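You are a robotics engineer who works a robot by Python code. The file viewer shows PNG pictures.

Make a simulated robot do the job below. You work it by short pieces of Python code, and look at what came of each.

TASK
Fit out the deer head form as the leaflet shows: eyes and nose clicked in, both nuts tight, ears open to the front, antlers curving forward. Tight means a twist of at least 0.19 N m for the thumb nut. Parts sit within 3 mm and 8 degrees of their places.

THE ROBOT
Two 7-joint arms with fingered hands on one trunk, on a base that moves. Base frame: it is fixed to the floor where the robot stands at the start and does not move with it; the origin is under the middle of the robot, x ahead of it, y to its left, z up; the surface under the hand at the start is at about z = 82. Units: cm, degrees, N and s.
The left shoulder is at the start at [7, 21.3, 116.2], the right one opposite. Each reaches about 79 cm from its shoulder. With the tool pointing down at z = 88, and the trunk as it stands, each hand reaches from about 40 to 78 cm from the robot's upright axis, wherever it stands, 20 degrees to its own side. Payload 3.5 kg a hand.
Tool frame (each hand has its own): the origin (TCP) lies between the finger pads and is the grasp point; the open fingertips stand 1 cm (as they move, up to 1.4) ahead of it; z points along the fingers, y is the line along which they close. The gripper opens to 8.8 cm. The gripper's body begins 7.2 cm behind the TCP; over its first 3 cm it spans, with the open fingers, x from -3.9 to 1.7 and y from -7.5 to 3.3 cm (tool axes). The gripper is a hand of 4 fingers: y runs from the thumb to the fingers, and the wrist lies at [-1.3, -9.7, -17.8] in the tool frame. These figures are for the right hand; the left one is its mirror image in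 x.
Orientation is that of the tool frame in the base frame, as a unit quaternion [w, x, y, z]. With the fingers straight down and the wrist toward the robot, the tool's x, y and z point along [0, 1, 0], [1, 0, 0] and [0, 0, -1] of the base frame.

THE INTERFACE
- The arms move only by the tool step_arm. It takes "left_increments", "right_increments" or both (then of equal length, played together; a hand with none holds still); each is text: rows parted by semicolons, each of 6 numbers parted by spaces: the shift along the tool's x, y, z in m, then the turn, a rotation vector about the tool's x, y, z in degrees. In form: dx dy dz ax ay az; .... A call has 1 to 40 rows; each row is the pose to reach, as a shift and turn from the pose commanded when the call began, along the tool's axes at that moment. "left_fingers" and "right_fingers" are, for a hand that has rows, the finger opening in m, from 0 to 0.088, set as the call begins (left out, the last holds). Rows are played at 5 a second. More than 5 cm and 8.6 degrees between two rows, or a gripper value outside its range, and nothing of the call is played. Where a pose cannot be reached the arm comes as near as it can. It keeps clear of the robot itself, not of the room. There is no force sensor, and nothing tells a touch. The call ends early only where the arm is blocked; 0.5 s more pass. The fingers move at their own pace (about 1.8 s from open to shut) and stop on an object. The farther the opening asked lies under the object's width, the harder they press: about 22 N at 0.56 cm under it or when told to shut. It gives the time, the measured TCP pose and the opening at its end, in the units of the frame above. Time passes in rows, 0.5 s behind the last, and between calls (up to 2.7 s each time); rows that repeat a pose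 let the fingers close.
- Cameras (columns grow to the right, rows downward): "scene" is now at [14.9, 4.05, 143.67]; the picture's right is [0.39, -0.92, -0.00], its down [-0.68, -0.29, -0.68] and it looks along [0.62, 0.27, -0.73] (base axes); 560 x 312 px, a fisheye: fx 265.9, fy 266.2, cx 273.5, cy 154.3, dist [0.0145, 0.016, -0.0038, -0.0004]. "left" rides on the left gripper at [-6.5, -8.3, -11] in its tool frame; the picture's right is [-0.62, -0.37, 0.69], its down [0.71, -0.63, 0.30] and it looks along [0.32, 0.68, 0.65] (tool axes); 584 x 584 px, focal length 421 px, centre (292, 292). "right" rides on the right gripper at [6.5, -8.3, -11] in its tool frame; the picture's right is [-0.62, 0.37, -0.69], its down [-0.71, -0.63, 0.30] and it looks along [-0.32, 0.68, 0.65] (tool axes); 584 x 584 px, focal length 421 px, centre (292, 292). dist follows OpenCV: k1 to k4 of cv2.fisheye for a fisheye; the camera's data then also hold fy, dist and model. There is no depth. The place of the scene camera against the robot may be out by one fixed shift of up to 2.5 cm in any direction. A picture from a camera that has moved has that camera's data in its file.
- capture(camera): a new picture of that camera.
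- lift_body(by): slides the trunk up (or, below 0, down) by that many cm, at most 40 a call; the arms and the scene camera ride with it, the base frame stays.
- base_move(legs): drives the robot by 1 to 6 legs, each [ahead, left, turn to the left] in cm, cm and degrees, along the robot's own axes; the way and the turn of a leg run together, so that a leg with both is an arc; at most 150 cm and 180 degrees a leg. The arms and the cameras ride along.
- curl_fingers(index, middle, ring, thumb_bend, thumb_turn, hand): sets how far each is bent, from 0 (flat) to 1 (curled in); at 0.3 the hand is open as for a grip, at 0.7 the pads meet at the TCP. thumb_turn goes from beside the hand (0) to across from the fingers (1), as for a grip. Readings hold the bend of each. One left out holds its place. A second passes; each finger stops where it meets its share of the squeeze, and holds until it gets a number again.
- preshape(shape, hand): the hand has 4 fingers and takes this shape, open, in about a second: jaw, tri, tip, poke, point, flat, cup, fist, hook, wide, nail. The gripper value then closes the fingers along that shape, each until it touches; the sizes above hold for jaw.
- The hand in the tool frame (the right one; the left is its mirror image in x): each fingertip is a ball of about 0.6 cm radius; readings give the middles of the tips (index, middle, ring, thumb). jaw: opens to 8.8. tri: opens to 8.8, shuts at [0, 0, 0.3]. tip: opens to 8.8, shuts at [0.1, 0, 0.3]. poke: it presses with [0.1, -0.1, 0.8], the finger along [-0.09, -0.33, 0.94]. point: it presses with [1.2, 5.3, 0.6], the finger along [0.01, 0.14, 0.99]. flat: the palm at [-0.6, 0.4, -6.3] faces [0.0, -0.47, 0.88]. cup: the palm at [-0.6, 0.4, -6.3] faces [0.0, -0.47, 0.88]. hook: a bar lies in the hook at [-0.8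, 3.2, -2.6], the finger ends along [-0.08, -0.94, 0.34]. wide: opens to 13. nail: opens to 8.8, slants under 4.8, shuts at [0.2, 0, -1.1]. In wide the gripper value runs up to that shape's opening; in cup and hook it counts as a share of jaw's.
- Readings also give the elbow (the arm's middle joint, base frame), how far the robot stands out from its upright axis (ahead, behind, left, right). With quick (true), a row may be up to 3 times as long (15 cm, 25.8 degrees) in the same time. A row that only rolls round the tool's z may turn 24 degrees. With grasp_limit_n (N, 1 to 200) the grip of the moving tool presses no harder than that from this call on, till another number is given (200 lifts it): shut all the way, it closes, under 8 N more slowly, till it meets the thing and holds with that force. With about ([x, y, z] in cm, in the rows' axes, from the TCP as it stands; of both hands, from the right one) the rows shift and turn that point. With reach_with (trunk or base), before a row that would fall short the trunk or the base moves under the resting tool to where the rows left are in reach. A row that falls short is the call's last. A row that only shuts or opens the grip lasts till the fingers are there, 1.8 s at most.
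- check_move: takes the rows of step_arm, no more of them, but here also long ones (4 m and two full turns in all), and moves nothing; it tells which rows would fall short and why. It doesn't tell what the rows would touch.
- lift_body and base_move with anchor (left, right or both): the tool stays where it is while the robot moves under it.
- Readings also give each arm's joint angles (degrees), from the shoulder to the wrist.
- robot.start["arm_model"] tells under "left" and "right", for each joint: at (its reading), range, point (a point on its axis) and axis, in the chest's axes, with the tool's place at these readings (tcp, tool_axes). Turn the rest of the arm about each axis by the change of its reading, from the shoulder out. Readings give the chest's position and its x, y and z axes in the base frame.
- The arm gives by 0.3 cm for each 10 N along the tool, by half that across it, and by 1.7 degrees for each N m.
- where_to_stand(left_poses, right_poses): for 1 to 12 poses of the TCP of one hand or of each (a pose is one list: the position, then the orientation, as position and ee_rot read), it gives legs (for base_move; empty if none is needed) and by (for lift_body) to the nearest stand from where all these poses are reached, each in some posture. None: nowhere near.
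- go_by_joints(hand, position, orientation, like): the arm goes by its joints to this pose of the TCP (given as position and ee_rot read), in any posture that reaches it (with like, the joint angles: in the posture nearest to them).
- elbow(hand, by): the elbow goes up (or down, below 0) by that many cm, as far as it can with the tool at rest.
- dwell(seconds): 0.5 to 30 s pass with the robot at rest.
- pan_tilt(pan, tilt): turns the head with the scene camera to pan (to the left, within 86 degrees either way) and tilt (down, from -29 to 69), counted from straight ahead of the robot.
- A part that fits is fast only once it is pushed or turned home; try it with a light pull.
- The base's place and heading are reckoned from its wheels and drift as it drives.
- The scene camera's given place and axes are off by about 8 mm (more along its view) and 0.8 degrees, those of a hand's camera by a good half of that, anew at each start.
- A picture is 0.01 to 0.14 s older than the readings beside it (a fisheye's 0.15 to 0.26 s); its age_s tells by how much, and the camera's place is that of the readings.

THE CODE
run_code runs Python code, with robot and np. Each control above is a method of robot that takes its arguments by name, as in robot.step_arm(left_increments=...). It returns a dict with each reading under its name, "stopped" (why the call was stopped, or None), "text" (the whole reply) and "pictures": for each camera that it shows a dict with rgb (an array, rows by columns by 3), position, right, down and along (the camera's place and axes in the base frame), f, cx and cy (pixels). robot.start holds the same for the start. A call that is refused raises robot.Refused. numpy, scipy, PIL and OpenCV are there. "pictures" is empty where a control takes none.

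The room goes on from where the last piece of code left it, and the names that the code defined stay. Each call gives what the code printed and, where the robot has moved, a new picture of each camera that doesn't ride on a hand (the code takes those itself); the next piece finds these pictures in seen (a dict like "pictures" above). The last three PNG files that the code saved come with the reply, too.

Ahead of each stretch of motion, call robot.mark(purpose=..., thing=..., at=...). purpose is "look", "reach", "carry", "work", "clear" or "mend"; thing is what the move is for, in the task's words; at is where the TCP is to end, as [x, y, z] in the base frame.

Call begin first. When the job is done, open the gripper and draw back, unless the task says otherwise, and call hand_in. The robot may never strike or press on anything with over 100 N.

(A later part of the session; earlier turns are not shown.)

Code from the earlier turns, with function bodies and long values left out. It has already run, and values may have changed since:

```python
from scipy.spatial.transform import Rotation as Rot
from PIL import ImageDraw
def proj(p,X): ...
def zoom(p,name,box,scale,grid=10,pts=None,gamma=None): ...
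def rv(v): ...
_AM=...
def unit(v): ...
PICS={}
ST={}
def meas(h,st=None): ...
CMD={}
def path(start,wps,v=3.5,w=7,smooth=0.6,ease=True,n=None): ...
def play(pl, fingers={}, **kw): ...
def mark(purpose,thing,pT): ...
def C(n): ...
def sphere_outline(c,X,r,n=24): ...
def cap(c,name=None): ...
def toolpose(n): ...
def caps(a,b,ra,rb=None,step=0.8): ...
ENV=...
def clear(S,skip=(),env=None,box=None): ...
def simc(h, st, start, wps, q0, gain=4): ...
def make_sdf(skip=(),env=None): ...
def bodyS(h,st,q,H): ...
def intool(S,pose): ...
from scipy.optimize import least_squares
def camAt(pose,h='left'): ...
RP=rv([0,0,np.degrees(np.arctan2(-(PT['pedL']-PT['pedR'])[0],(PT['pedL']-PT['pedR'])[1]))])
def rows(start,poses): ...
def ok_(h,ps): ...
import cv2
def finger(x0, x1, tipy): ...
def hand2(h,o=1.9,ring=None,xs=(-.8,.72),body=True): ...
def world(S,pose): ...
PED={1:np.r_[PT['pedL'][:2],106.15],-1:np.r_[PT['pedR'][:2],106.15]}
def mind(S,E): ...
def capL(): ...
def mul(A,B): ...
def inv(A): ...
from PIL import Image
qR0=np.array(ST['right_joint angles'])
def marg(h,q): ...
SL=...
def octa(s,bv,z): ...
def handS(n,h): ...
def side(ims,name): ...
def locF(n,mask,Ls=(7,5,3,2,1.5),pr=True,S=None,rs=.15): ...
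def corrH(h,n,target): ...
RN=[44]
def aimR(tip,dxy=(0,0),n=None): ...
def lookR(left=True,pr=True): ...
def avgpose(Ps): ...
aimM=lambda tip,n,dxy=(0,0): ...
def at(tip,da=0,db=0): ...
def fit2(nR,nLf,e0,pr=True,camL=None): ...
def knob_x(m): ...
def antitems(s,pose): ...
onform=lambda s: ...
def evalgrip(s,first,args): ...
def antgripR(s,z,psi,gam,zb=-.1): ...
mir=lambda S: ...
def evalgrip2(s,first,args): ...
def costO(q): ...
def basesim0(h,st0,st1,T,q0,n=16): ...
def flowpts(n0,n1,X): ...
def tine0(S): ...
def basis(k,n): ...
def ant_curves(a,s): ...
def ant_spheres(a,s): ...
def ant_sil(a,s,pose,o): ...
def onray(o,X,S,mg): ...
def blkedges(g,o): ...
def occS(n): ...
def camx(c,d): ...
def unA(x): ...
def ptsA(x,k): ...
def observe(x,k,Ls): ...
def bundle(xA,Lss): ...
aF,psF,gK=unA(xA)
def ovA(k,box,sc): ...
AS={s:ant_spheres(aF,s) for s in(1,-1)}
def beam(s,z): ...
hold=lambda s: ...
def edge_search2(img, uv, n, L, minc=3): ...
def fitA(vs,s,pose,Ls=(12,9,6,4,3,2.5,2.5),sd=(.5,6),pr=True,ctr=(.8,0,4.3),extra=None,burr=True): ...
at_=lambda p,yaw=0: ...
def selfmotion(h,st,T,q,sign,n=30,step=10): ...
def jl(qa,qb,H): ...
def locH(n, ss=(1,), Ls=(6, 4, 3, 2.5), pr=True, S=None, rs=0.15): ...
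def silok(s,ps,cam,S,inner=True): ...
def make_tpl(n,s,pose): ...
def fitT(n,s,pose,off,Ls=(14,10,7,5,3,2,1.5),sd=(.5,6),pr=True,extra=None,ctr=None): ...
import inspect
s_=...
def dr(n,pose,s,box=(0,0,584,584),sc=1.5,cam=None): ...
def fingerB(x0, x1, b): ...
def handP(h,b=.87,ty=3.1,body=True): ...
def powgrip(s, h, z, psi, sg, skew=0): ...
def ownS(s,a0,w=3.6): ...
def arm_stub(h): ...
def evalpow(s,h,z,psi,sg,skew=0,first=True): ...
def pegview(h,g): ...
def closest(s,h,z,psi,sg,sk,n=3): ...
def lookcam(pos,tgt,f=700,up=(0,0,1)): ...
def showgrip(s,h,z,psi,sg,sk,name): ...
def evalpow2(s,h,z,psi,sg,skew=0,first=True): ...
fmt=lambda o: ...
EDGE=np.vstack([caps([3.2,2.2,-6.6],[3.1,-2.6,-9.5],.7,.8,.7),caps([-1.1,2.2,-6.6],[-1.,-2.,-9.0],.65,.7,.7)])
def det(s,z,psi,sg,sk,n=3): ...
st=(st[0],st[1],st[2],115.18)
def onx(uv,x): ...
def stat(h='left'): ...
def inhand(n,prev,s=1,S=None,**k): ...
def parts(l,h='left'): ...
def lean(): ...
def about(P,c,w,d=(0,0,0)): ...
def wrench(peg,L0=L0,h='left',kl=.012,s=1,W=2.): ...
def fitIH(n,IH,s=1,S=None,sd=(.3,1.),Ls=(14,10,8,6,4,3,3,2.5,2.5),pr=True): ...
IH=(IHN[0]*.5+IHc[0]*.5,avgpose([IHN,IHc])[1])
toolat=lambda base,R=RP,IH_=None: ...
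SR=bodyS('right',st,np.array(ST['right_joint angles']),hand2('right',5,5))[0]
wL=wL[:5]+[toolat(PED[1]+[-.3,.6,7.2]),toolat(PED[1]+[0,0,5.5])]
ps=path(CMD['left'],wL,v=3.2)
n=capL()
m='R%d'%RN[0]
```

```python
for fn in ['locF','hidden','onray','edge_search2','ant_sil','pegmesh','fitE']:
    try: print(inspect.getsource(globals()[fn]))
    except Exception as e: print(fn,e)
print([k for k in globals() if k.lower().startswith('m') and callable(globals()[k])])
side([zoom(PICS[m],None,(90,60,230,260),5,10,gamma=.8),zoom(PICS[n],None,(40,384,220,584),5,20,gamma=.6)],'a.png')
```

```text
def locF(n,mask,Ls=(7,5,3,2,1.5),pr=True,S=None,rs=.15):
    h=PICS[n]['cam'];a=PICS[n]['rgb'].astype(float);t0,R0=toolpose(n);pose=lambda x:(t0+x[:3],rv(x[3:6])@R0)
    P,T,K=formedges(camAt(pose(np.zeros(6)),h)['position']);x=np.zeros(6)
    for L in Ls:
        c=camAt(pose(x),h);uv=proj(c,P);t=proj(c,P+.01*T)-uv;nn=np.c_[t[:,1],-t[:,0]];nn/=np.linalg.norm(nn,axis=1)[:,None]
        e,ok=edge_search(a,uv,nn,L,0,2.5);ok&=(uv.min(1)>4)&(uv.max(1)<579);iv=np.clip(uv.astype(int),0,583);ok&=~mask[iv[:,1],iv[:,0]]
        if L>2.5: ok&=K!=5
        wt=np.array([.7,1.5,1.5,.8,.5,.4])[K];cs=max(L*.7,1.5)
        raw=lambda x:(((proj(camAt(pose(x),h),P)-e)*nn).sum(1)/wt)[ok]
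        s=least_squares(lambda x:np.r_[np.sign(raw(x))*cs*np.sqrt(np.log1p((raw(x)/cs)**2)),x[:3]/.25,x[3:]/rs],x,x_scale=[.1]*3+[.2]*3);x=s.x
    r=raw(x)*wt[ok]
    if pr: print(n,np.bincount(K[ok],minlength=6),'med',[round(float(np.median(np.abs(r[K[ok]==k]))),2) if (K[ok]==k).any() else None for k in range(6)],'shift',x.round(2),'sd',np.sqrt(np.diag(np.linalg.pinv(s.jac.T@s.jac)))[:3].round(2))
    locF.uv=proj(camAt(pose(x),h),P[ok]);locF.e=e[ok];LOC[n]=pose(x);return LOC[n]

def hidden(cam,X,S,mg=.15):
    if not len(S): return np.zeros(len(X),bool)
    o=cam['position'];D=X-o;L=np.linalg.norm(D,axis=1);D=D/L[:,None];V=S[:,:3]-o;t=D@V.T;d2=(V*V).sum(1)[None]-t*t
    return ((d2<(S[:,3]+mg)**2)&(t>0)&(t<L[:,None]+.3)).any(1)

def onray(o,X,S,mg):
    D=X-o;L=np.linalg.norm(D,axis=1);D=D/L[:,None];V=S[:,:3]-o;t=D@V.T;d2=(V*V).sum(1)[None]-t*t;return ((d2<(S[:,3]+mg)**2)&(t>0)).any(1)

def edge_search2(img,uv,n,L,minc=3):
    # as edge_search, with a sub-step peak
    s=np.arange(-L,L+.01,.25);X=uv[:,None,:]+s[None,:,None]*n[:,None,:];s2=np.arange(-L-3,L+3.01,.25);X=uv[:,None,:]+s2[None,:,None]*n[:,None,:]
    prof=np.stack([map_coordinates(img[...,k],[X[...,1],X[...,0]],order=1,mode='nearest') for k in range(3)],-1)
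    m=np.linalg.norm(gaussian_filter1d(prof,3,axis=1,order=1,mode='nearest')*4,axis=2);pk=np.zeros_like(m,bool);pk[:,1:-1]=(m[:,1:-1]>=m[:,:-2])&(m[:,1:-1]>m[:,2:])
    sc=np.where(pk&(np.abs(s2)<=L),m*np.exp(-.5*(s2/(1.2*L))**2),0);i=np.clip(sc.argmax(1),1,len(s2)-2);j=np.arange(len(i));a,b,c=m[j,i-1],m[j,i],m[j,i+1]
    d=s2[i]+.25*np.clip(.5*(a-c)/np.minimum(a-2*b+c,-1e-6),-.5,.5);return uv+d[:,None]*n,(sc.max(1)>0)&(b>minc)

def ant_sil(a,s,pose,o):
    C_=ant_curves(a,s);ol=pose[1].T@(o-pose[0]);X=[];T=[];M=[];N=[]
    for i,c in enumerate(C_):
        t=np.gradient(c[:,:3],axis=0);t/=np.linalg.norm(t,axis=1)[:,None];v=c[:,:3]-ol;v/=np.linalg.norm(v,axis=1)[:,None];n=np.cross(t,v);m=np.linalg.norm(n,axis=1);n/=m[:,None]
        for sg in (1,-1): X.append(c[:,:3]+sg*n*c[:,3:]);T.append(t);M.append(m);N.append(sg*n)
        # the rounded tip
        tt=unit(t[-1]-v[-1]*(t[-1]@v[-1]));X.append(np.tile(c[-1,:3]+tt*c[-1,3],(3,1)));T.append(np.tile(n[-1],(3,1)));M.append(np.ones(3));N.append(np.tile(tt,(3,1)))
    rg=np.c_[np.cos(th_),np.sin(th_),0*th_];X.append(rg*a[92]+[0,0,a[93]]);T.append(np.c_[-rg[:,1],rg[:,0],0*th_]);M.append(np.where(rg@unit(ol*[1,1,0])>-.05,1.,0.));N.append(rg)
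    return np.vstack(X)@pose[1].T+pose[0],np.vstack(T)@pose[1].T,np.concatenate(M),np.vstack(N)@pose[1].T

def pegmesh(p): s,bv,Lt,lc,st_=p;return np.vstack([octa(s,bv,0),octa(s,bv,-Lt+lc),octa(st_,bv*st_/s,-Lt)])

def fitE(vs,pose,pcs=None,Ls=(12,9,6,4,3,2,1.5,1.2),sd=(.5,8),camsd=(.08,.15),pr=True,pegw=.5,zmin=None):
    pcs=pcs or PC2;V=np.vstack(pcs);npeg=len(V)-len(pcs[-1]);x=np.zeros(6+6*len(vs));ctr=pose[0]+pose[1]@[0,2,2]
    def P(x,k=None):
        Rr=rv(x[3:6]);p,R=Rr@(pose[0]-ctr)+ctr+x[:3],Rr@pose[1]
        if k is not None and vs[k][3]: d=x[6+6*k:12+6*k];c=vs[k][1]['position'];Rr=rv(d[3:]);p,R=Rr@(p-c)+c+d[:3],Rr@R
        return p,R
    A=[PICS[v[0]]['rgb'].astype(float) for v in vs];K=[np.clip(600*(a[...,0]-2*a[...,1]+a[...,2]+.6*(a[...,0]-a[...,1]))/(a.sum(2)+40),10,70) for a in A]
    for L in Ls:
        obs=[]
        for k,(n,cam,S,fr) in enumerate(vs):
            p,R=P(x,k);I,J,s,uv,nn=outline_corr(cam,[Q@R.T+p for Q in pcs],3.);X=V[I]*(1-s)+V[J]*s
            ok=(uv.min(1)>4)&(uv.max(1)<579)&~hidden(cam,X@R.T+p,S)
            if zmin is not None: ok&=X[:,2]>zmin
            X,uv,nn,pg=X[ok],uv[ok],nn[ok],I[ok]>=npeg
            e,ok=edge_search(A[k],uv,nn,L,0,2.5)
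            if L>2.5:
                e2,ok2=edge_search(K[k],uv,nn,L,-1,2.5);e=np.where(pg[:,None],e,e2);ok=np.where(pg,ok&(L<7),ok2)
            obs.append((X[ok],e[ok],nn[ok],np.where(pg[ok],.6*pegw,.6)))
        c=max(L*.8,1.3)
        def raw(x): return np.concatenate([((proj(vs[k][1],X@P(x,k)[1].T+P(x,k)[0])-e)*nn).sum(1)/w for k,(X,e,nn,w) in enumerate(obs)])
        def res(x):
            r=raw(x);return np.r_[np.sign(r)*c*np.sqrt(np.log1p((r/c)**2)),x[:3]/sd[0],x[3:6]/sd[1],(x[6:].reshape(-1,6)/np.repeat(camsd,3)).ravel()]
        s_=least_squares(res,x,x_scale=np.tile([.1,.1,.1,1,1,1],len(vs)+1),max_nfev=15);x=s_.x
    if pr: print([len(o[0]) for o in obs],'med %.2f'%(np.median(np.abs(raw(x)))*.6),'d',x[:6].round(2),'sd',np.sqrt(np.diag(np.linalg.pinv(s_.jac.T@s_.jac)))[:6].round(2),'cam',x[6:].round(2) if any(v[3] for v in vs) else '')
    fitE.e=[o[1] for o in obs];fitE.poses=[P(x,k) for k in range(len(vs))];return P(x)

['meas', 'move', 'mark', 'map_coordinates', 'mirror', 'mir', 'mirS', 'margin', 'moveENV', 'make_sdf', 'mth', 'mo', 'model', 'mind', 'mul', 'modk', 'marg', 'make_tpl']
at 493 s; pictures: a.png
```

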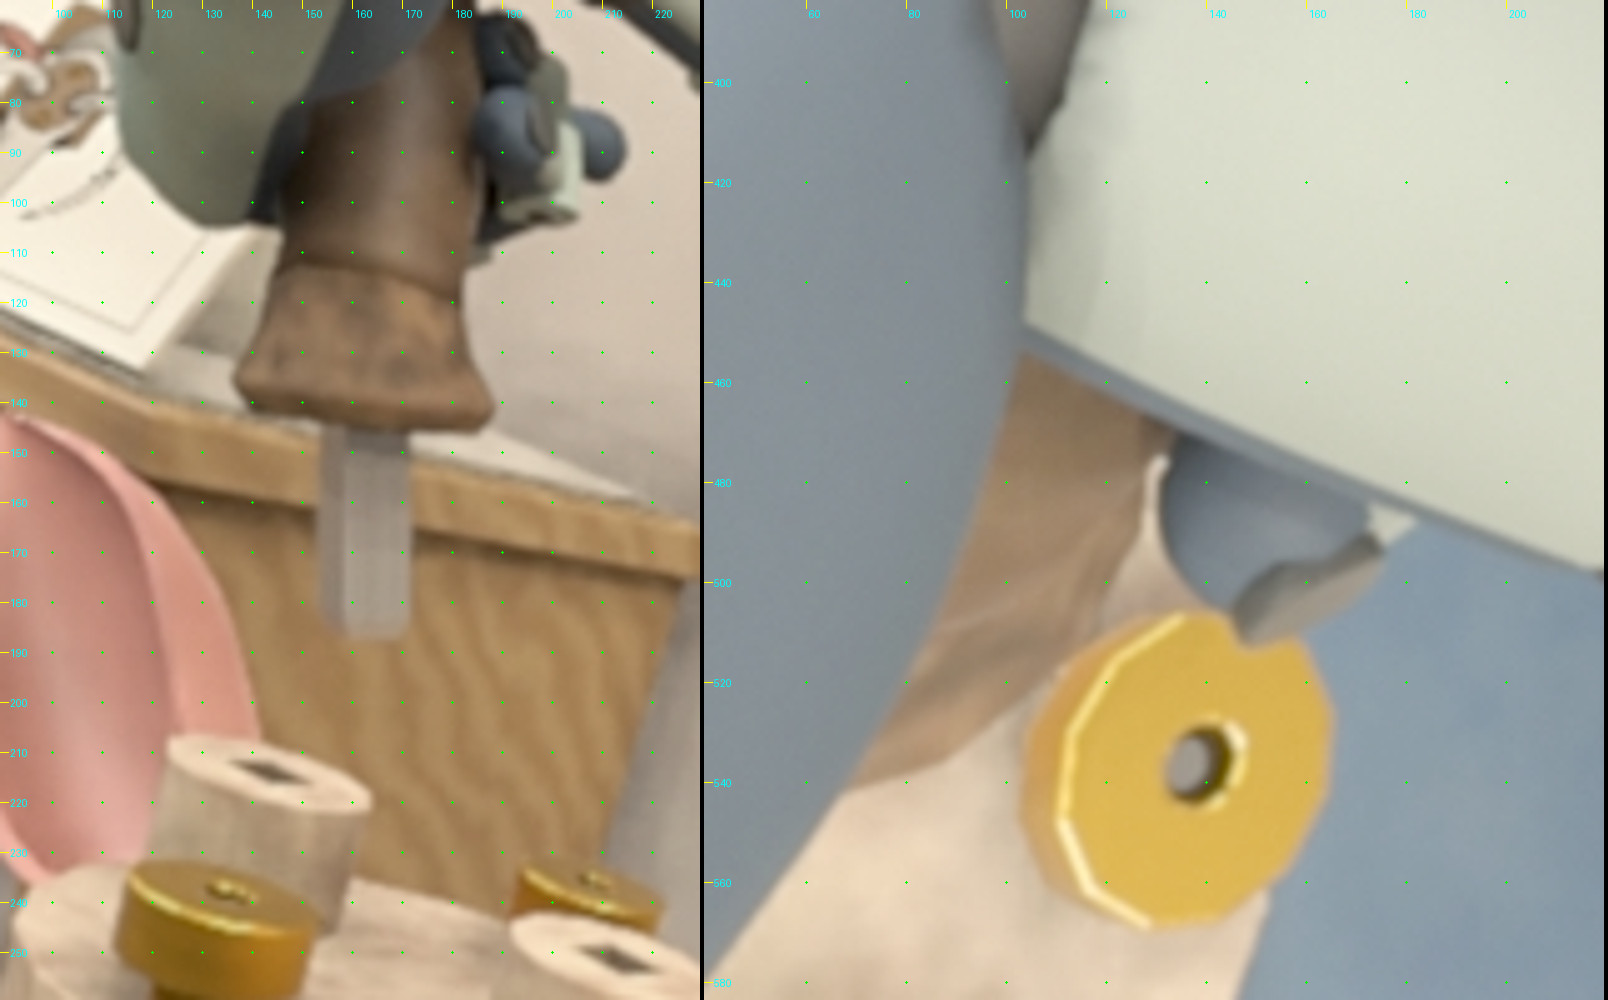

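```python
def maskS(cam,S,grow=3):
    im=Image.new('L',(584,584));d=ImageDraw.Draw(im)
    for s in S:
        if (s[:3]-cam['position'])@cam['along']>s[3]+.5: d.polygon([tuple(x) for x in np.clip(sphere_outline(cam,s[:3],s[3],14),-3000,3000)],fill=255)
    return cv2.dilate(np.array(im),np.ones((2*grow+1,)*2,'uint8'))>0
mk=maskS(C(m),world(handS(m,'right'),toolpose(m)))
lr=locF(m,mk);cR=camAt(lr,'right');print(cR['position'],unit(PED[1]-cR['position']))
cL=C(n);P0=mul(toolpose(n),IH);ctr=P0[0]+P0[1]@[.9,1.5,5]
PP=lambda x:(rv(x[3:])@(P0[0]-ctr)+ctr+x[:3],rv(x[3:])@P0[1]);W=lambda P,p:P[0]+P[1]@np.array(p,float)
B=ant_curves(aF,1)[0]
def dcurve(cam,P,uv):
    Bw=world(B[:48],P)[:,:3];Bw=Bw[(Bw-cam['position'])@cam['along']>2];u=proj(cam,Bw);a,b=u[:-1],u[1:];t=np.clip(((uv-a)*(b-a)).sum(1)/((b-a)**2).sum(1),0,1);return np.linalg.norm(a+t[:,None]*(b-a)-uv,axis=1).min()
def res(x):
    P=PP(x);return np.r_[(proj(cL,W(P,[-1,1.4,11.7])[None])[0]-[155,143])/6,(proj(cR,W(P,[0,0,.3])[None])[0]-[162.5,137.5]),(proj(cR,W(P,[0,0,-2.8])[None])[0][0]-163),[dcurve(cL,P,np.array(u))/4 for u in((270,10),(281,100),(265,200),(222,300))],x[:3]/.4]
s_=least_squares(res,np.zeros(6));P1=PP(s_.x);print(s_.x.round(2),res(s_.x).round(1))
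SL=world(np.vstack([handS('L159','left'),caps([2.5,2,-6],[2.5,1,-2.6],.85),caps([2.5,1,-2.6],[2.5,-1.2,-3.2],.8),caps([2.5,-1.2,-3.2],[2.6,-2.3,-5],.75),caps([.8,1.5,-2.6],[.8,-.6,-2.4],.8),caps([.8,-.6,-2.4],[.8,-1.3,-4.2],.75)]),toolpose(n))
SLb=np.vstack([SL,world(np.vstack([EDGE,caps([1.2,-5.2,-11.6],[1.3,-9.7,-17.8],3.3)]),toolpose(n))])
P2=fitA([(n,cL,SL),(m,cR,SLb)],1,P1,Ls=(10,8,6,4,3,3,2.5,2.5),sd=(.4,3));print(P2[0],Rot.from_matrix(P2[1]@RP.T).as_rotvec()*57.3)
side([dr(n,P2,1),dr(m,P2,1,(70,0,280,260),3.37,cR)],'a.png')
```

```text
R59 [21 36 36 26 40 28] med [0.03, 0.57, 0.15, 0.25, 0.24, 0.47] shift [-0.12 -0.17  0.16 -0.2   0.15 -0.03] sd [0.06 0.04 0.03]
[ 49.76 -50.86 115.23] [ 0.68  0.69 -0.25]
Traceback (most recent call last):
  File "code430", line 15, in <module>
    s_=least_squares(res,np.zeros(6));P1=PP(s_.x);print(s_.x.round(2),res(s_.x).round(1))
  File "code430", line 14, in res
    P=PP(x);return np.r_[(proj(cL,W(P,[-1,1.4,11.7])[None])[0]-[155,143])/6,(proj(cR,W(P,[0,0,.3])[None])[0]-[162.5,137.5]),(proj(cR,W(P,[0,0,-2.8])[None])[0][0]-163),[dcurve(cL,P,np.array(u))/4 for u in((270,10),(281,100),(265,200),(222,300))],x[:3]/.4]
                                                                                                                             ~~~~~~~~~~~~~~~~~~~~~~~~~~~~~~~~~^^^
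IndexError: invalid index to scalar variable.
at 493 s; pictures: none, as the robot has not moved
```

```python
pj=lambda cam,X:np.ravel(proj(cam,np.array(X,float)[None]))
def res(x):
    P=PP(x);return np.r_[(pj(cL,W(P,[-1,1.4,11.7]))-[155,143])/6,(pj(cR,W(P,[0,0,.3]))-[162.5,137.5]),(pj(cR,W(P,[0,0,-2.8]))[0]-163),[dcurve(cL,P,np.array(u))/4 for u in((270,10),(281,100),(265,200),(222,300))],x[:3]/.4]
s_=least_squares(res,np.zeros(6));P1=PP(s_.x);print(s_.x.round(2),res(s_.x).round(1))
HFa=np.vstack([handS('L159','left'),caps([2.5,2,-6],[2.5,1,-2.6],.85),caps([2.5,1,-2.6],[2.5,-1.2,-3.2],.8),caps([2.5,-1.2,-3.2],[2.6,-2.3,-5],.75),caps([.8,1.5,-2.6],[.8,-.6,-2.4],.8),caps([.8,-.6,-2.4],[.8,-1.3,-4.2],.75)])
HFb=np.vstack([HFa,EDGE,caps([1.2,-5.2,-11.6],[1.3,-9.7,-17.8],3.3)])
P2=fitA([(n,cL,world(HFa,toolpose(n))),(m,cR,world(HFb,toolpose(n)))],1,P1,Ls=(10,8,6,4,3,3,2.5,2.5),sd=(.4,3));print(P2[0],Rot.from_matrix(P2[1]@RP.T).as_rotvec()*57.3)
side([dr(n,P2,1),dr(m,P2,1,(70,0,280,260),3.37,cR)],'a.png')
```

```text
[  3.22   6.26   0.21   5.35 -34.26  11.08] [  3.1  -8.2  -2.5 -12.1   0.2  27.7   7.8   3.7   7.4   8.   15.7   0.5]
[37, 12] med px [0.68, 0.58] d [-0.1  -0.26 -0.1  -0.8   1.9   0.59] sd [0.03 0.08 0.03 1.38 1.29 1.11]
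[ 80.48 -19.52 111.97] [  5.09 -32.34  11.56]
at 493 s; pictures: a.png
```

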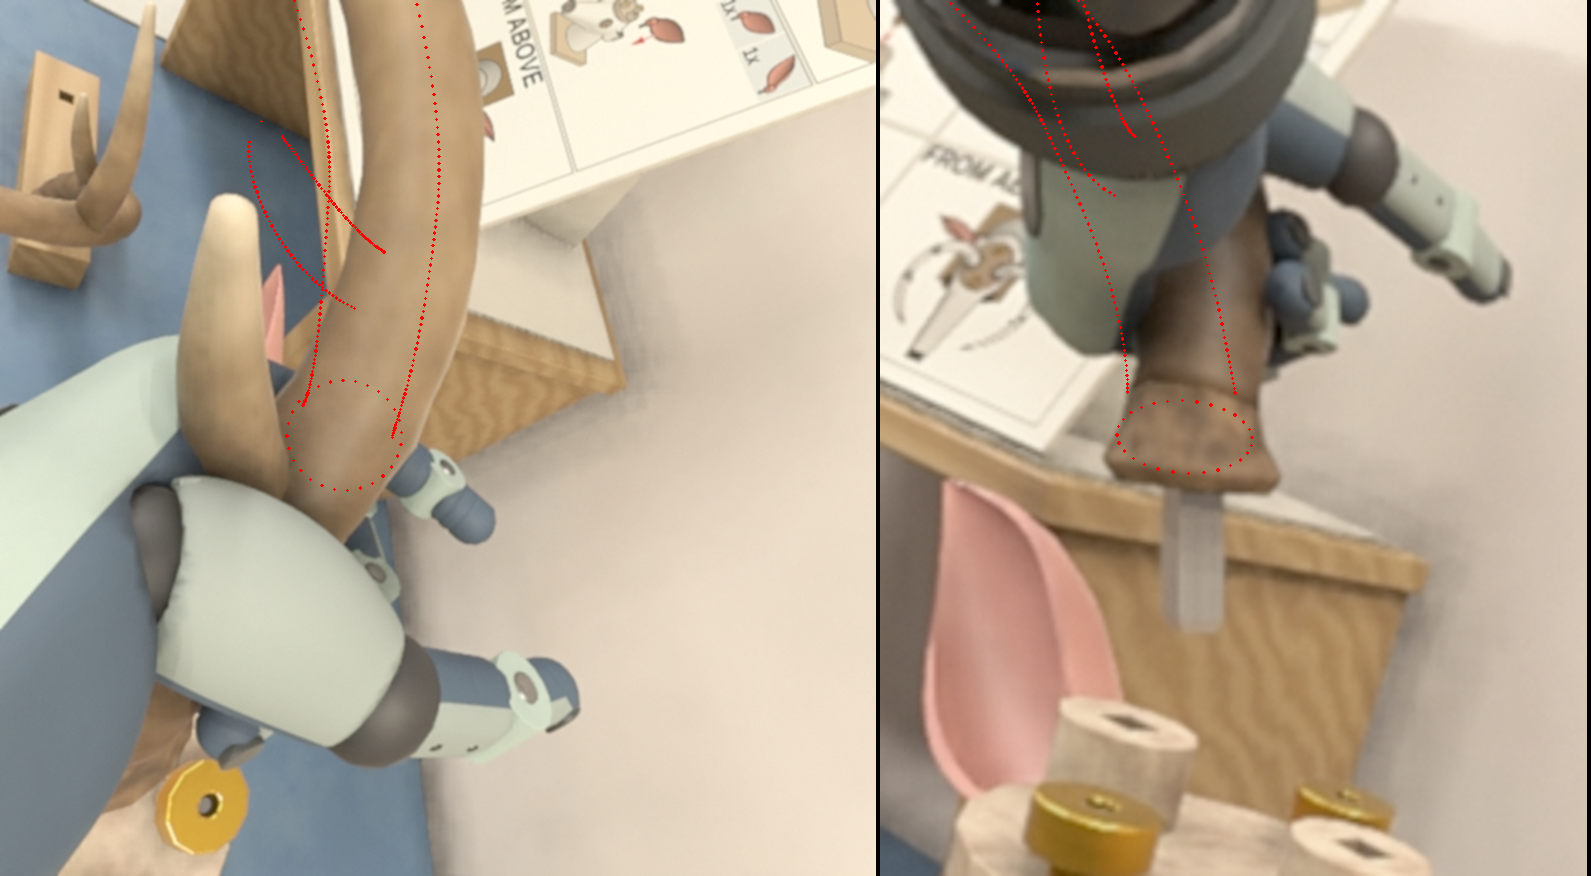

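```python
print(res(np.zeros(6)).round(1),P0[0],ctr)
def res(x):
    P=PP(x);return np.r_[(pj(cL,W(P,[-1,1.4,11.7]))-[155,143])/10,(pj(cR,W(P,[0,0,.3]))-[162.5,137.5])/3,(pj(cR,W(P,[0,0,-2.8]))[0]-163)/3,[dcurve(cL,P,np.array(u))/6 for u in((270,10),(281,100),(265,200),(222,300))],x[:3]/.2]
for x0 in([0,0,0,0,0,0],[0,0,0,-12,-8,0],[0,0,0,-10,-10,10],[0,0,0,-10,-10,-10]):
    s_=least_squares(res,np.array(x0,float),x_scale=[.1]*3+[1]*3);print(s_.x.round(2),res(s_.x).round(1))
P1=PP(s_.x)
side([dr(n,P1,1),dr(m,P1,1,(70,0,280,260),3.37,cR)],'a.png')
```

```text
[ 17.   20.1  -2.4   4.  -12.8  67.6  46.1  21.1   0.7   0.    0.    0. ] [ 74.27 -26.1  111.58] [ 75.14 -24.59 116.59]
[  0.64   2.96   2.74  10.6  -26.84  16.61] [  0.8  -2.9   0.3 -12.3  -0.9  18.5   5.3   3.4   0.9   3.2  14.8  13.7]
[  0.64   2.96   2.74  10.6  -26.84  16.61] [  0.8  -2.9   0.3 -12.3  -0.9  18.5   5.3   3.4   0.9   3.2  14.8  13.7]
[  0.64   2.96   2.74  10.6  -26.84  16.61] [  0.8  -2.9   0.3 -12.3  -0.9  18.5   5.3   3.4   0.9   3.2  14.8  13.7]
[  0.64   2.96   2.74  10.6  -26.84  16.62] [  0.8  -2.9   0.3 -12.3  -0.9  18.5   5.3   3.4   0.9   3.2  14.8  13.7]
at 493 s; pictures: a.png
```

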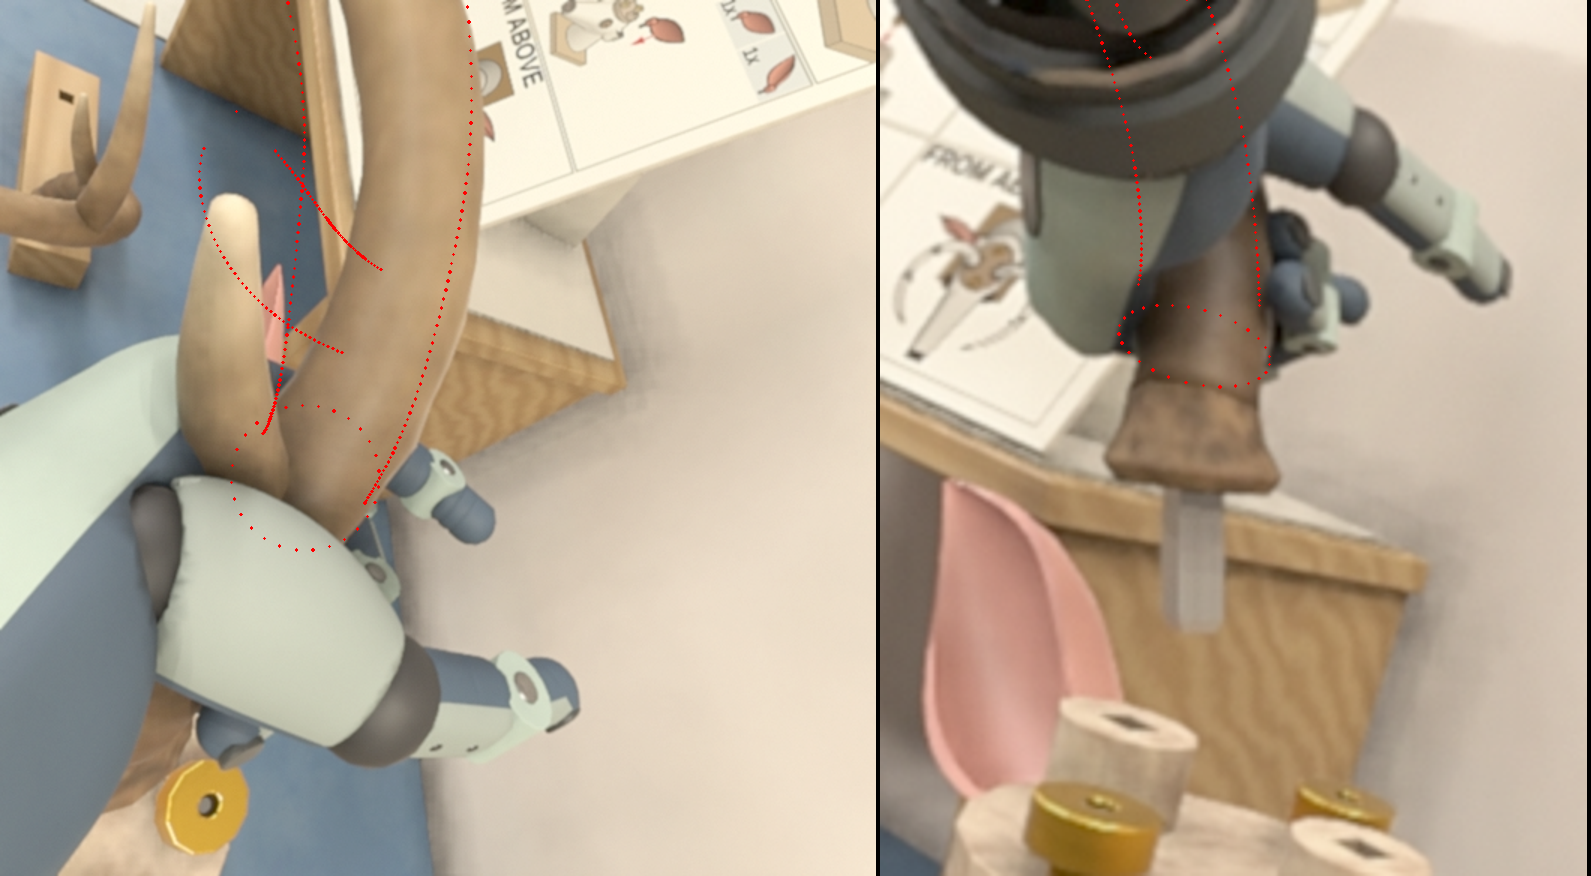

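```python
print(len(B))
def dcurve(cam,P,uv):
    Bw=world(B[B[:,2]<13.2],P)[:,:3];Bw=Bw[(Bw-cam['position'])@cam['along']>2];u=proj(cam,Bw);a,b=u[:-1],u[1:];t=np.clip(((uv-a)*(b-a)).sum(1)/((b-a)**2).sum(1),0,1);return np.linalg.norm(a+t[:,None]*(b-a)-uv,axis=1).min()
s_=least_squares(res,np.zeros(6),x_scale=[.1]*3+[1]*3);print(s_.x.round(2),res(s_.x).round(1));P1=PP(s_.x)
P2=fitA([(n,cL,world(HFa,toolpose(n))),(m,cR,world(HFb,toolpose(n)))],1,P1,Ls=(14,10,8,6,4,3,3,2.5,2.5),sd=(.4,3));print(P2[0],Rot.from_matrix(P2[1]@RP.T).as_rotvec()*57.3)
side([dr(n,P2,1),dr(m,P2,1,(70,0,280,260),3.37,cR)],'a.png')
```

```text
200
[ -0.23   0.1    0.06  -9.04 -10.48 -19.61] [ 0.5  0.2  0.7  1.   0.5  0.3  0.4  0.   1.1 -1.2  0.5  0.3]
[130, 41] med px [0.71, 0.65] d [-0.51 -0.5  -0.04  0.26  2.74 -1.66] sd [0.03 0.03 0.02 0.14 0.18 0.18]
[ 73.6  -27.01 111.76] [ -9.31  -7.72 -21.28]
at 493 s; pictures: a.png
```

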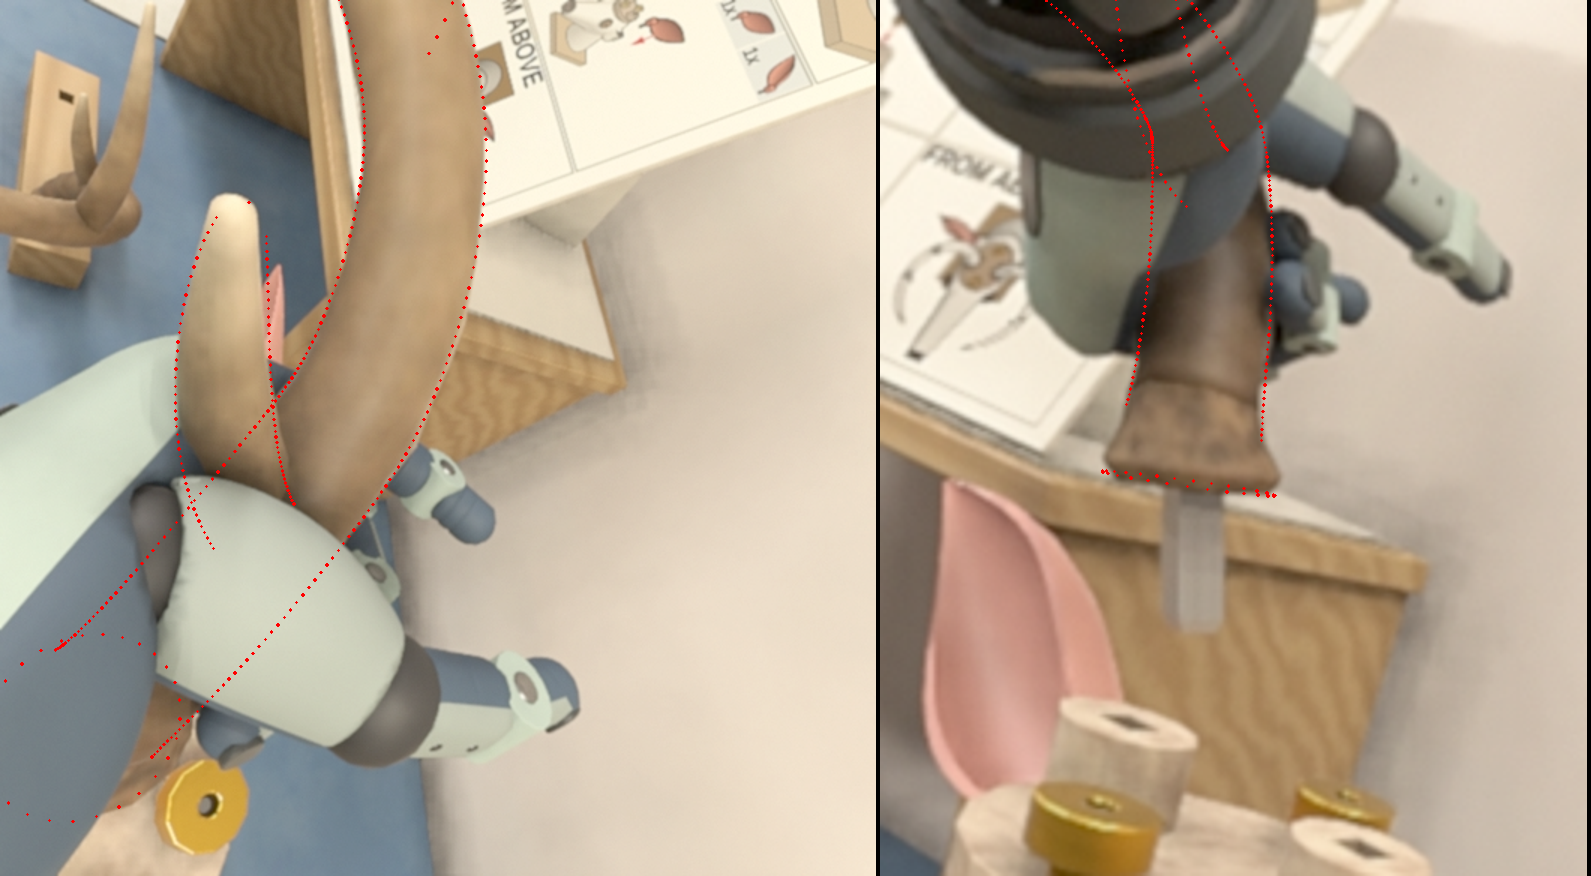

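```python
n2=capL();d=np.abs(PICS[n2]['rgb'].astype(float)-PICS[n]['rgb']).mean(2);print(PICS[n2]['st']['time'],d.mean(),np.percentile(d,99.5))
IH=mul(inv(toolpose(n)),P2);print(intool(world(ant_curves(aF,1)[1][::8],P2),toolpose(n)).round(1));print(intool(world(B[:50:5],P2),toolpose(n)).round(2))
HL0=np.vstack([HFb,caps([-6.6,-8.6,-11.3],[-6.8,-9,-11.7],1.6),caps([-6,-9,-12],[0,-7,-13.6],1.0)])
q0=np.array(ST['left_joint angles']);S=bodyS('left',st,q0,HL0)[0];AW=world(AS[1],P2);print('antler to arm',mind(S[len(HFb)-8:],AW[AW[:,2]>120]))
HL=np.vstack([HL0,world(np.vstack([AS[1]]),IH)])
o=simc('left',st,meas('left'),[toolat(PED[1]+[0,0,5.3]),toolat(PED[1]+[0,0,3.3]),toolat(PED[1])],q0)
for q,e in o: print(q.round(),round(e,2),end=' ');S=bodyS('left',st,q,HL0)[0];c=clear(S);k=min(c,key=c.get);print(k,round(c[k],1),'right',round(float(mind(S,SR)),1),S[-20].round(1),S[-6].round(1))
print(fmt(clear(S)))
```

```text
492.9 10.680917503283919 17.0
[[-0.  -0.5 -5.7  0.7]
 [-0.6 -0.4 -6.3  0.7]
 [-1.5 -0.6 -7.   0.7]
 [-2.5 -1.  -7.7  0.6]
 [-3.6 -1.5 -8.3  0.5]
 [-4.5 -2.  -8.8  0.3]]
[[ 5.32 -0.33 -5.79  1.4 ]
 [ 4.73 -0.44 -5.78  1.34]
 [ 4.05 -0.53 -5.74  1.3 ]
 [ 3.28 -0.58 -5.68  1.28]
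 [ 2.46 -0.56 -5.59  1.27]
 [ 1.63 -0.47 -5.46  1.26]
 [ 0.8  -0.31 -5.3   1.26]
 [ 0.01 -0.1  -5.13  1.25]
 [-0.69  0.12 -4.96  1.25]
 [-1.3   0.32 -4.81  1.24]]
antler to arm 4.424198629505986
[132.  -4.   2.  70.  52.  -6. 133.] 0.0 earL 5.9 right 13.2 [ 66.6 -29.5 121.9   1. ] [ 37.6 -25.6 132.7   4.9]
[127.  -6.   1.  61.  57. -14. 130.] 0.0 earL 5.7 right 11.9 [ 67.4 -30.3 121.9   1. ] [ 38.3 -27.1 130.5   4.9]
[120.  -9.  -4.  50.  62. -23. 125.] 0.0 earL 5.3 right 9.9 [ 68.3 -31.1 121.9   1. ] [ 39.2 -28.7 127.5   4.9]
[111. -11. -15.  35.  66. -36. 120.] 0.01 earL 4.8 right 7.1 [ 69.3 -31.8 121.4   1. ] [ 40.4 -29.9 123.    4.9]
[104. -12. -25.  29.  65. -44. 121.] 0.01 earL 3.1 right 5.1 [ 69.8 -32.1 119.5   1. ] [ 41.  -30.2 119.9   4.9]
[102. -12. -24.  29.  65. -43. 123.] 0.0 earL 1.2 right 4.2 [ 69.9 -32.1 117.3   1. ] [ 41.1 -30.2 118.8   4.9]
[101. -12. -23.  30.  65. -42. 124.] 0.01 earL 0.5 right 3.9 [ 69.9 -32.1 116.4   1. ] [ 41.2 -30.3 118.5   4.9]
{'antR': 15.9, 'form': 6.2, 'plate': 2.6, 'top': 2.5, 'earR': 10.2, 'earL': 0.5, 'table': 25.2, 'wall': 22.4, 'shelf': 7.9, 'legR': 9.3, 'legL': 52.7, 'antblk': 32.2, 'earblk': 37.9, 'eyeblk': 42.2, 'fbase': 23.8, 'leaf0': 9.4, 'leaf1': 11.1, 'leaf2': 15.2, 'leaf3': 20.4, 'leaf4': 26.0}
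at 493 s; pictures: none, as the robot has not moved
```

```python
TF=toolat(PED[1]);print(TF)
def near(H,T,E):
    S=world(H,T);d=np.linalg.norm(S[:,None,:3]-E[None,:,:3],axis=2)-S[:,None,3]-E[None,:,3];i,j=np.unravel_index(d.argmin(),d.shape);return round(float(d[i,j]),2),H[i].round(1).tolist(),E[j].round(1).tolist()
def fingerC(x0,x1,b):
    # the path of curl_fingers past 0.7
    t=[.7,.78,.87,.96,1.]
    pip=[x0*.4+x1*.6,np.interp(b,t,[2.75,2.2,1.7,1.3,1.]),np.interp(b,t,[-2.62,-2.56,-2.57,-2.65,-2.72])]
    dip=[x1,np.interp(b,t,[1.66,.8,-.1,-.7,-1.1]),np.interp(b,t,[-.87,-1.2,-1.8,-2.7,-3.4])]
    tip=[x1,np.interp(b,t,[.6,-.4,-1.6,-1.5,-1.5]),np.interp(b,t,[.3,-1.2,-2.6,-4.2,-5.])]
    return np.vstack([caps([x0,2.1,-6.3],pip,.85,.82,.5),caps(pip,dip,.78,.72,.5),caps(dip,tip,.72,.63,.5)])
def fing(i,b):
    x0,x1=((-.85,-.5),(.85,.88),(2.5,2.33))[i]
    return fingerC(x0,x1,b) if b>=.7 else finger(x0,x1,np.interp(b,[.3,.7],[5,.6]))
def handB(bs,ty=3.2,body=True):
    B_=hand2('left',ty,ty,body=body);m3=sum(len(finger(*a)) for a in((-.85,-.8,ty),(.85,.72,ty),(2.5,2.33,ty)))
    return np.vstack([fing(i,b) for i,b in enumerate(bs)]+[B_[m3:],EDGE])
for i in range(3): print(i,[(b,near(fing(i,b),TF,ENV['earL'])[0]) for b in(.98,.87,.78,.7,.6,.5,.4)])
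print('now',near(handB([.67,.96,.98]),TF,ENV['earL']))
for ya in(0,-8,-16,-24):
    ax=RP@unit(np.array([.3,.42,.86]));T=about(TF,PED[1]+RP@[.85,1.3,4.6],ax*ya);print(ya,[[near(fing(i,b),T,ENV['earL'])[0] for b in(.87,.7,.6,.5)] for i in range(3)])
```

```text
(array([ 80.41, -22.35, 111.01]), array([[-0.12, -0.32,  0.94],
       [-0.38,  0.89,  0.26],
       [-0.92, -0.32, -0.23]]))
0 [(0.98, 4.26), (0.87, 3.84), (0.78, 3.52), (0.7, 3.2), (0.6, 2.8), (0.5, 2.27), (0.4, 1.64)]
1 [(0.98, 3.54), (0.87, 3.06), (0.78, 2.68), (0.7, 2.34), (0.6, 1.94), (0.5, 1.42), (0.4, 0.72)]
2 [(0.98, 2.86), (0.87, 2.43), (0.78, 2.12), (0.7, 1.67), (0.6, 1.18), (0.5, 0.62), (0.4, -0.09)]
now (2.86, [2.4, 1.2, -2.7, 0.8], [78.2, -20.4, 105.9, 0.4])
0 [[3.84, 3.2, 2.8, 2.27], [3.06, 2.34, 1.94, 1.42], [2.43, 1.67, 1.18, 0.62]]
-8 [[3.94, 3.2, 2.94, 2.51], [3.21, 2.35, 2.08, 1.68], [2.55, 1.78, 1.46, 0.95]]
-16 [[4.12, 3.28, 2.97, 2.67], [3.4, 2.52, 2.16, 1.83], [2.8, 1.9, 1.57, 1.24]]
-24 [[4.33, 3.49, 3.14, 2.78], [3.66, 2.75, 2.41, 2.02], [3.1, 2.16, 1.79, 1.42]]
at 493 s; pictures: none, as the robot has not moved
```

```python
HL0=np.vstack([handB([.67,.96,.98])]);HL=np.vstack([HL0,world(AS[1],IH)])
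LS=[bodyS('left',st,o[k][0],HL)[0] for k in(3,4,6)];LA=np.vstack(LS)
LS33=bodyS('left',st,o[4][0],HL0)[0]
HR=hand2('right',5,5,xs=(-.5,.9));HRs=HR[::2]
sdfR=make_sdf(('antblk',),{**ENV,'L':LA[::2]})
occ=np.vstack([LS33,ENV['top'][np.linalg.norm(ENV['top'][:,:2]-PED[1][:2],axis=1)>2.5],ENV['form'],ENV['earR']])
tg=np.array([PED[1]+[0,0,.1],PED[1]+[0,0,1.5]])
def vis(o_,S,X):
    D=X-o_;L=np.linalg.norm(D,axis=1);D=D/L[:,None];V=S[:,:3]-o_;t=np.clip(D@V.T,0,L[:,None]-1.);return (np.sqrt(np.maximum((V*V).sum(1)[None]-2*t*(D@V.T)+t*t,0))-S[:,3]).min(1)
def viewq(q,az0,full=False):
    S,p,R=bodyS('right',st,q,HRs);cam=camAt((p,R),'right');v=PED[1]-cam['position'];d=np.linalg.norm(v);az=np.degrees(np.arctan2(v[1],v[0]));el=-np.degrees(np.arcsin(v[2]/d))
    cl=sdfR(S);off=np.array([v@cam['right'],v@cam['down']])/d;own=vis(cam['position'],S[:len(HRs)-8][np.linalg.norm(S[:len(HRs)-8,:3]-cam['position'],axis=1)>3],tg);oc=vis(cam['position'],occ,tg);rng=_AM['right']['rng']
    if full: return dict(az=az,el=el,d=d,cl=cl.min(),own=own.min(),oc=oc.min(),uv=pj(cam,PED[1]).round().tolist().__str__(),m=marg('right',q),p=str(p.round(1)))
    return np.r_[(az-az0)/4,(d-15)/6,np.maximum(3.2-cl,0)*2,np.maximum(np.abs(off)-.42,0)*40,max(.5-v@cam['along']/d,0)*40,np.maximum(1-own,0)*4,np.maximum(np.array([.4,1.])-oc,0)*5,max(8-el,0)*.3,np.maximum(12-np.minimum(q-rng[:,0],rng[:,1]-q),0)*.5,(q-qR0)/70]
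qR0=np.array(ST['right_joint angles']);print(fmt(viewq(qR0,0,True)));VQ={}
for az0 in(95,0):
    for sd in([0]*7,[10,15,-30,0,0,20,0],[-30,0,0,30,0,0,40],[20,0,-60,30,0,0,80]):
        s_=least_squares(lambda q:viewq(q,az0),qR0+sd,x_scale=10,diff_step=None,max_nfev=60);print(az0,round(s_.cost,1),s_.x.round(),fmt(viewq(s_.x,0,True)));VQ[(az0,tuple(sd))]=s_.x
```

```text
{'az': 44.6, 'el': 14.9, 'd': 35.9, 'cl': 4.1, 'own': 5.4, 'oc': 1.3, 'uv': '[145.0, 220.0]', 'm': 38.5, 'p': '[ 63.3 -45.6 108.1]'}
95 18.3 [  94.  -12.   40.   17.  -38.  -13. -160.] {'az': 76.0, 'el': 7.8, 'd': 34.0, 'cl': 3.5, 'own': 3.0, 'oc': 1.1, 'uv': '[449.0, 83.0]', 'm': 11.2, 'p': '[ 75.2 -47.2 117.6]'}
95 18.4 [  94.  -12.   40.   15.  -40.  -17. -160.] {'az': 76.0, 'el': 9.4, 'd': 34.4, 'cl': 3.2, 'own': 3.0, 'oc': 1.3, 'uv': '[427.0, 87.0]', 'm': 11.2, 'p': '[ 74.6 -46.9 118.3]'}
95 15.3 [ 89. -11.  93.  15.  29. -49.  61.] {'az': 77.7, 'el': 12.7, 'd': 32.2, 'cl': 3.2, 'own': 2.1, 'oc': 1.5, 'uv': '[236.0, 360.0]', 'm': 11.5, 'p': '[ 69.6 -41.5 108.5]'}
95 15.1 [ 88. -11.  85.  19.  27. -37.  61.] {'az': 77.2, 'el': 9.5, 'd': 31.0, 'cl': 3.9, 'own': 1.0, 'oc': 1.2, 'uv': '[172.0, 495.0]', 'm': 11.6, 'p': '[ 71.  -42.5 103. ]'}
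0 3.4 [ 89.  -4.  75.  85.  -5.  44. -38.] {'az': 0.2, 'el': 7.3, 'd': 29.1, 'cl': 3.1, 'own': 1.1, 'oc': 2.7, 'uv': '[294.0, 245.0]', 'm': 19.4, 'p': '[ 60.4 -26.4 103.5]'}
0 8.4 [112.  -7.  67. 105.  51.  52.  35.] {'az': 5.4, 'el': 5.4, 'd': 34.1, 'cl': 2.9, 'own': 6.9, 'oc': 2.3, 'uv': '[134.0, 82.0]', 'm': 15.7, 'p': '[ 52.7 -33.7  99.5]'}
0 2.0 [ 79. -11.  88.  63.   5.   6. -32.] {'az': 0.1, 'el': 11.8, 'd': 26.1, 'cl': 3.2, 'own': 2.0, 'oc': 2.8, 'uv': '[498.0, 151.0]', 'm': 11.6, 'p': '[ 60.1 -18.8 102.6]'}
0 2.0 [ 80. -11.  87.  63.   5.   5. -30.] {'az': 0.1, 'el': 11.8, 'd': 26.2, 'cl': 3.2, 'own': 2.0, 'oc': 2.8, 'uv': '[498.0, 151.0]', 'm': 11.5, 'p': '[ 60.1 -18.8 102.6]'}
at 493 s; pictures: none, as the robot has not moved
```

```python
def pegA(s=1.0,Lt=3.3,ch=.1,bv=.1): return np.vstack([octa(s,bv,0),octa(s,bv,-Lt+ch*2),octa(s-2*ch,bv*.8,-Lt)])
def drawpeg(n,cam,P,V,box,sc,gamma=.8,hole=None):
    im=zoom(PICS[n],None,box,sc,0,gamma=gamma);d=ImageDraw.Draw(im);f=lambda X:(proj(cam,X)-[box[0],box[1]]+.5)*sc
    U=f(V@P[1].T+P[0]);hh=cv2.convexHull(U.astype('float32'))[:,0];d.line([tuple(x) for x in np.vstack([hh,hh[:1]])],fill='red')
    k=len(V)//3
    for i in range(k):
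        c=(V[i]+V[k+i])/2@P[1].T+P[0]
        if (P[1]@(V[i]*[1,1,0]))@(cam['position']-c)>0: d.line([tuple(U[i]*.3+U[k+i]*.7),tuple(U[k+i]),tuple(U[2*k+i])],fill='yellow')
    if hole is not None:
        Hq=f(np.array([[1,1,0],[1,-1,0],[-1,-1,0],[-1,1,0],[1,1,0]])*.525@RP.T+hole);d.line([tuple(x) for x in Hq],fill='cyan')
        t=np.linspace(0,6.283,40)
    return im
side([drawpeg(m,cR,P2,pegA(Lt=L_),(115,120,195,235),8,hole=PED[1]) for L_ in(3.0,3.3)]+[zoom(PICS[m],None,(115,120,195,235),8,0,gamma=.8)],'a.png')
```

```text
at 493 s; pictures: a.png
```

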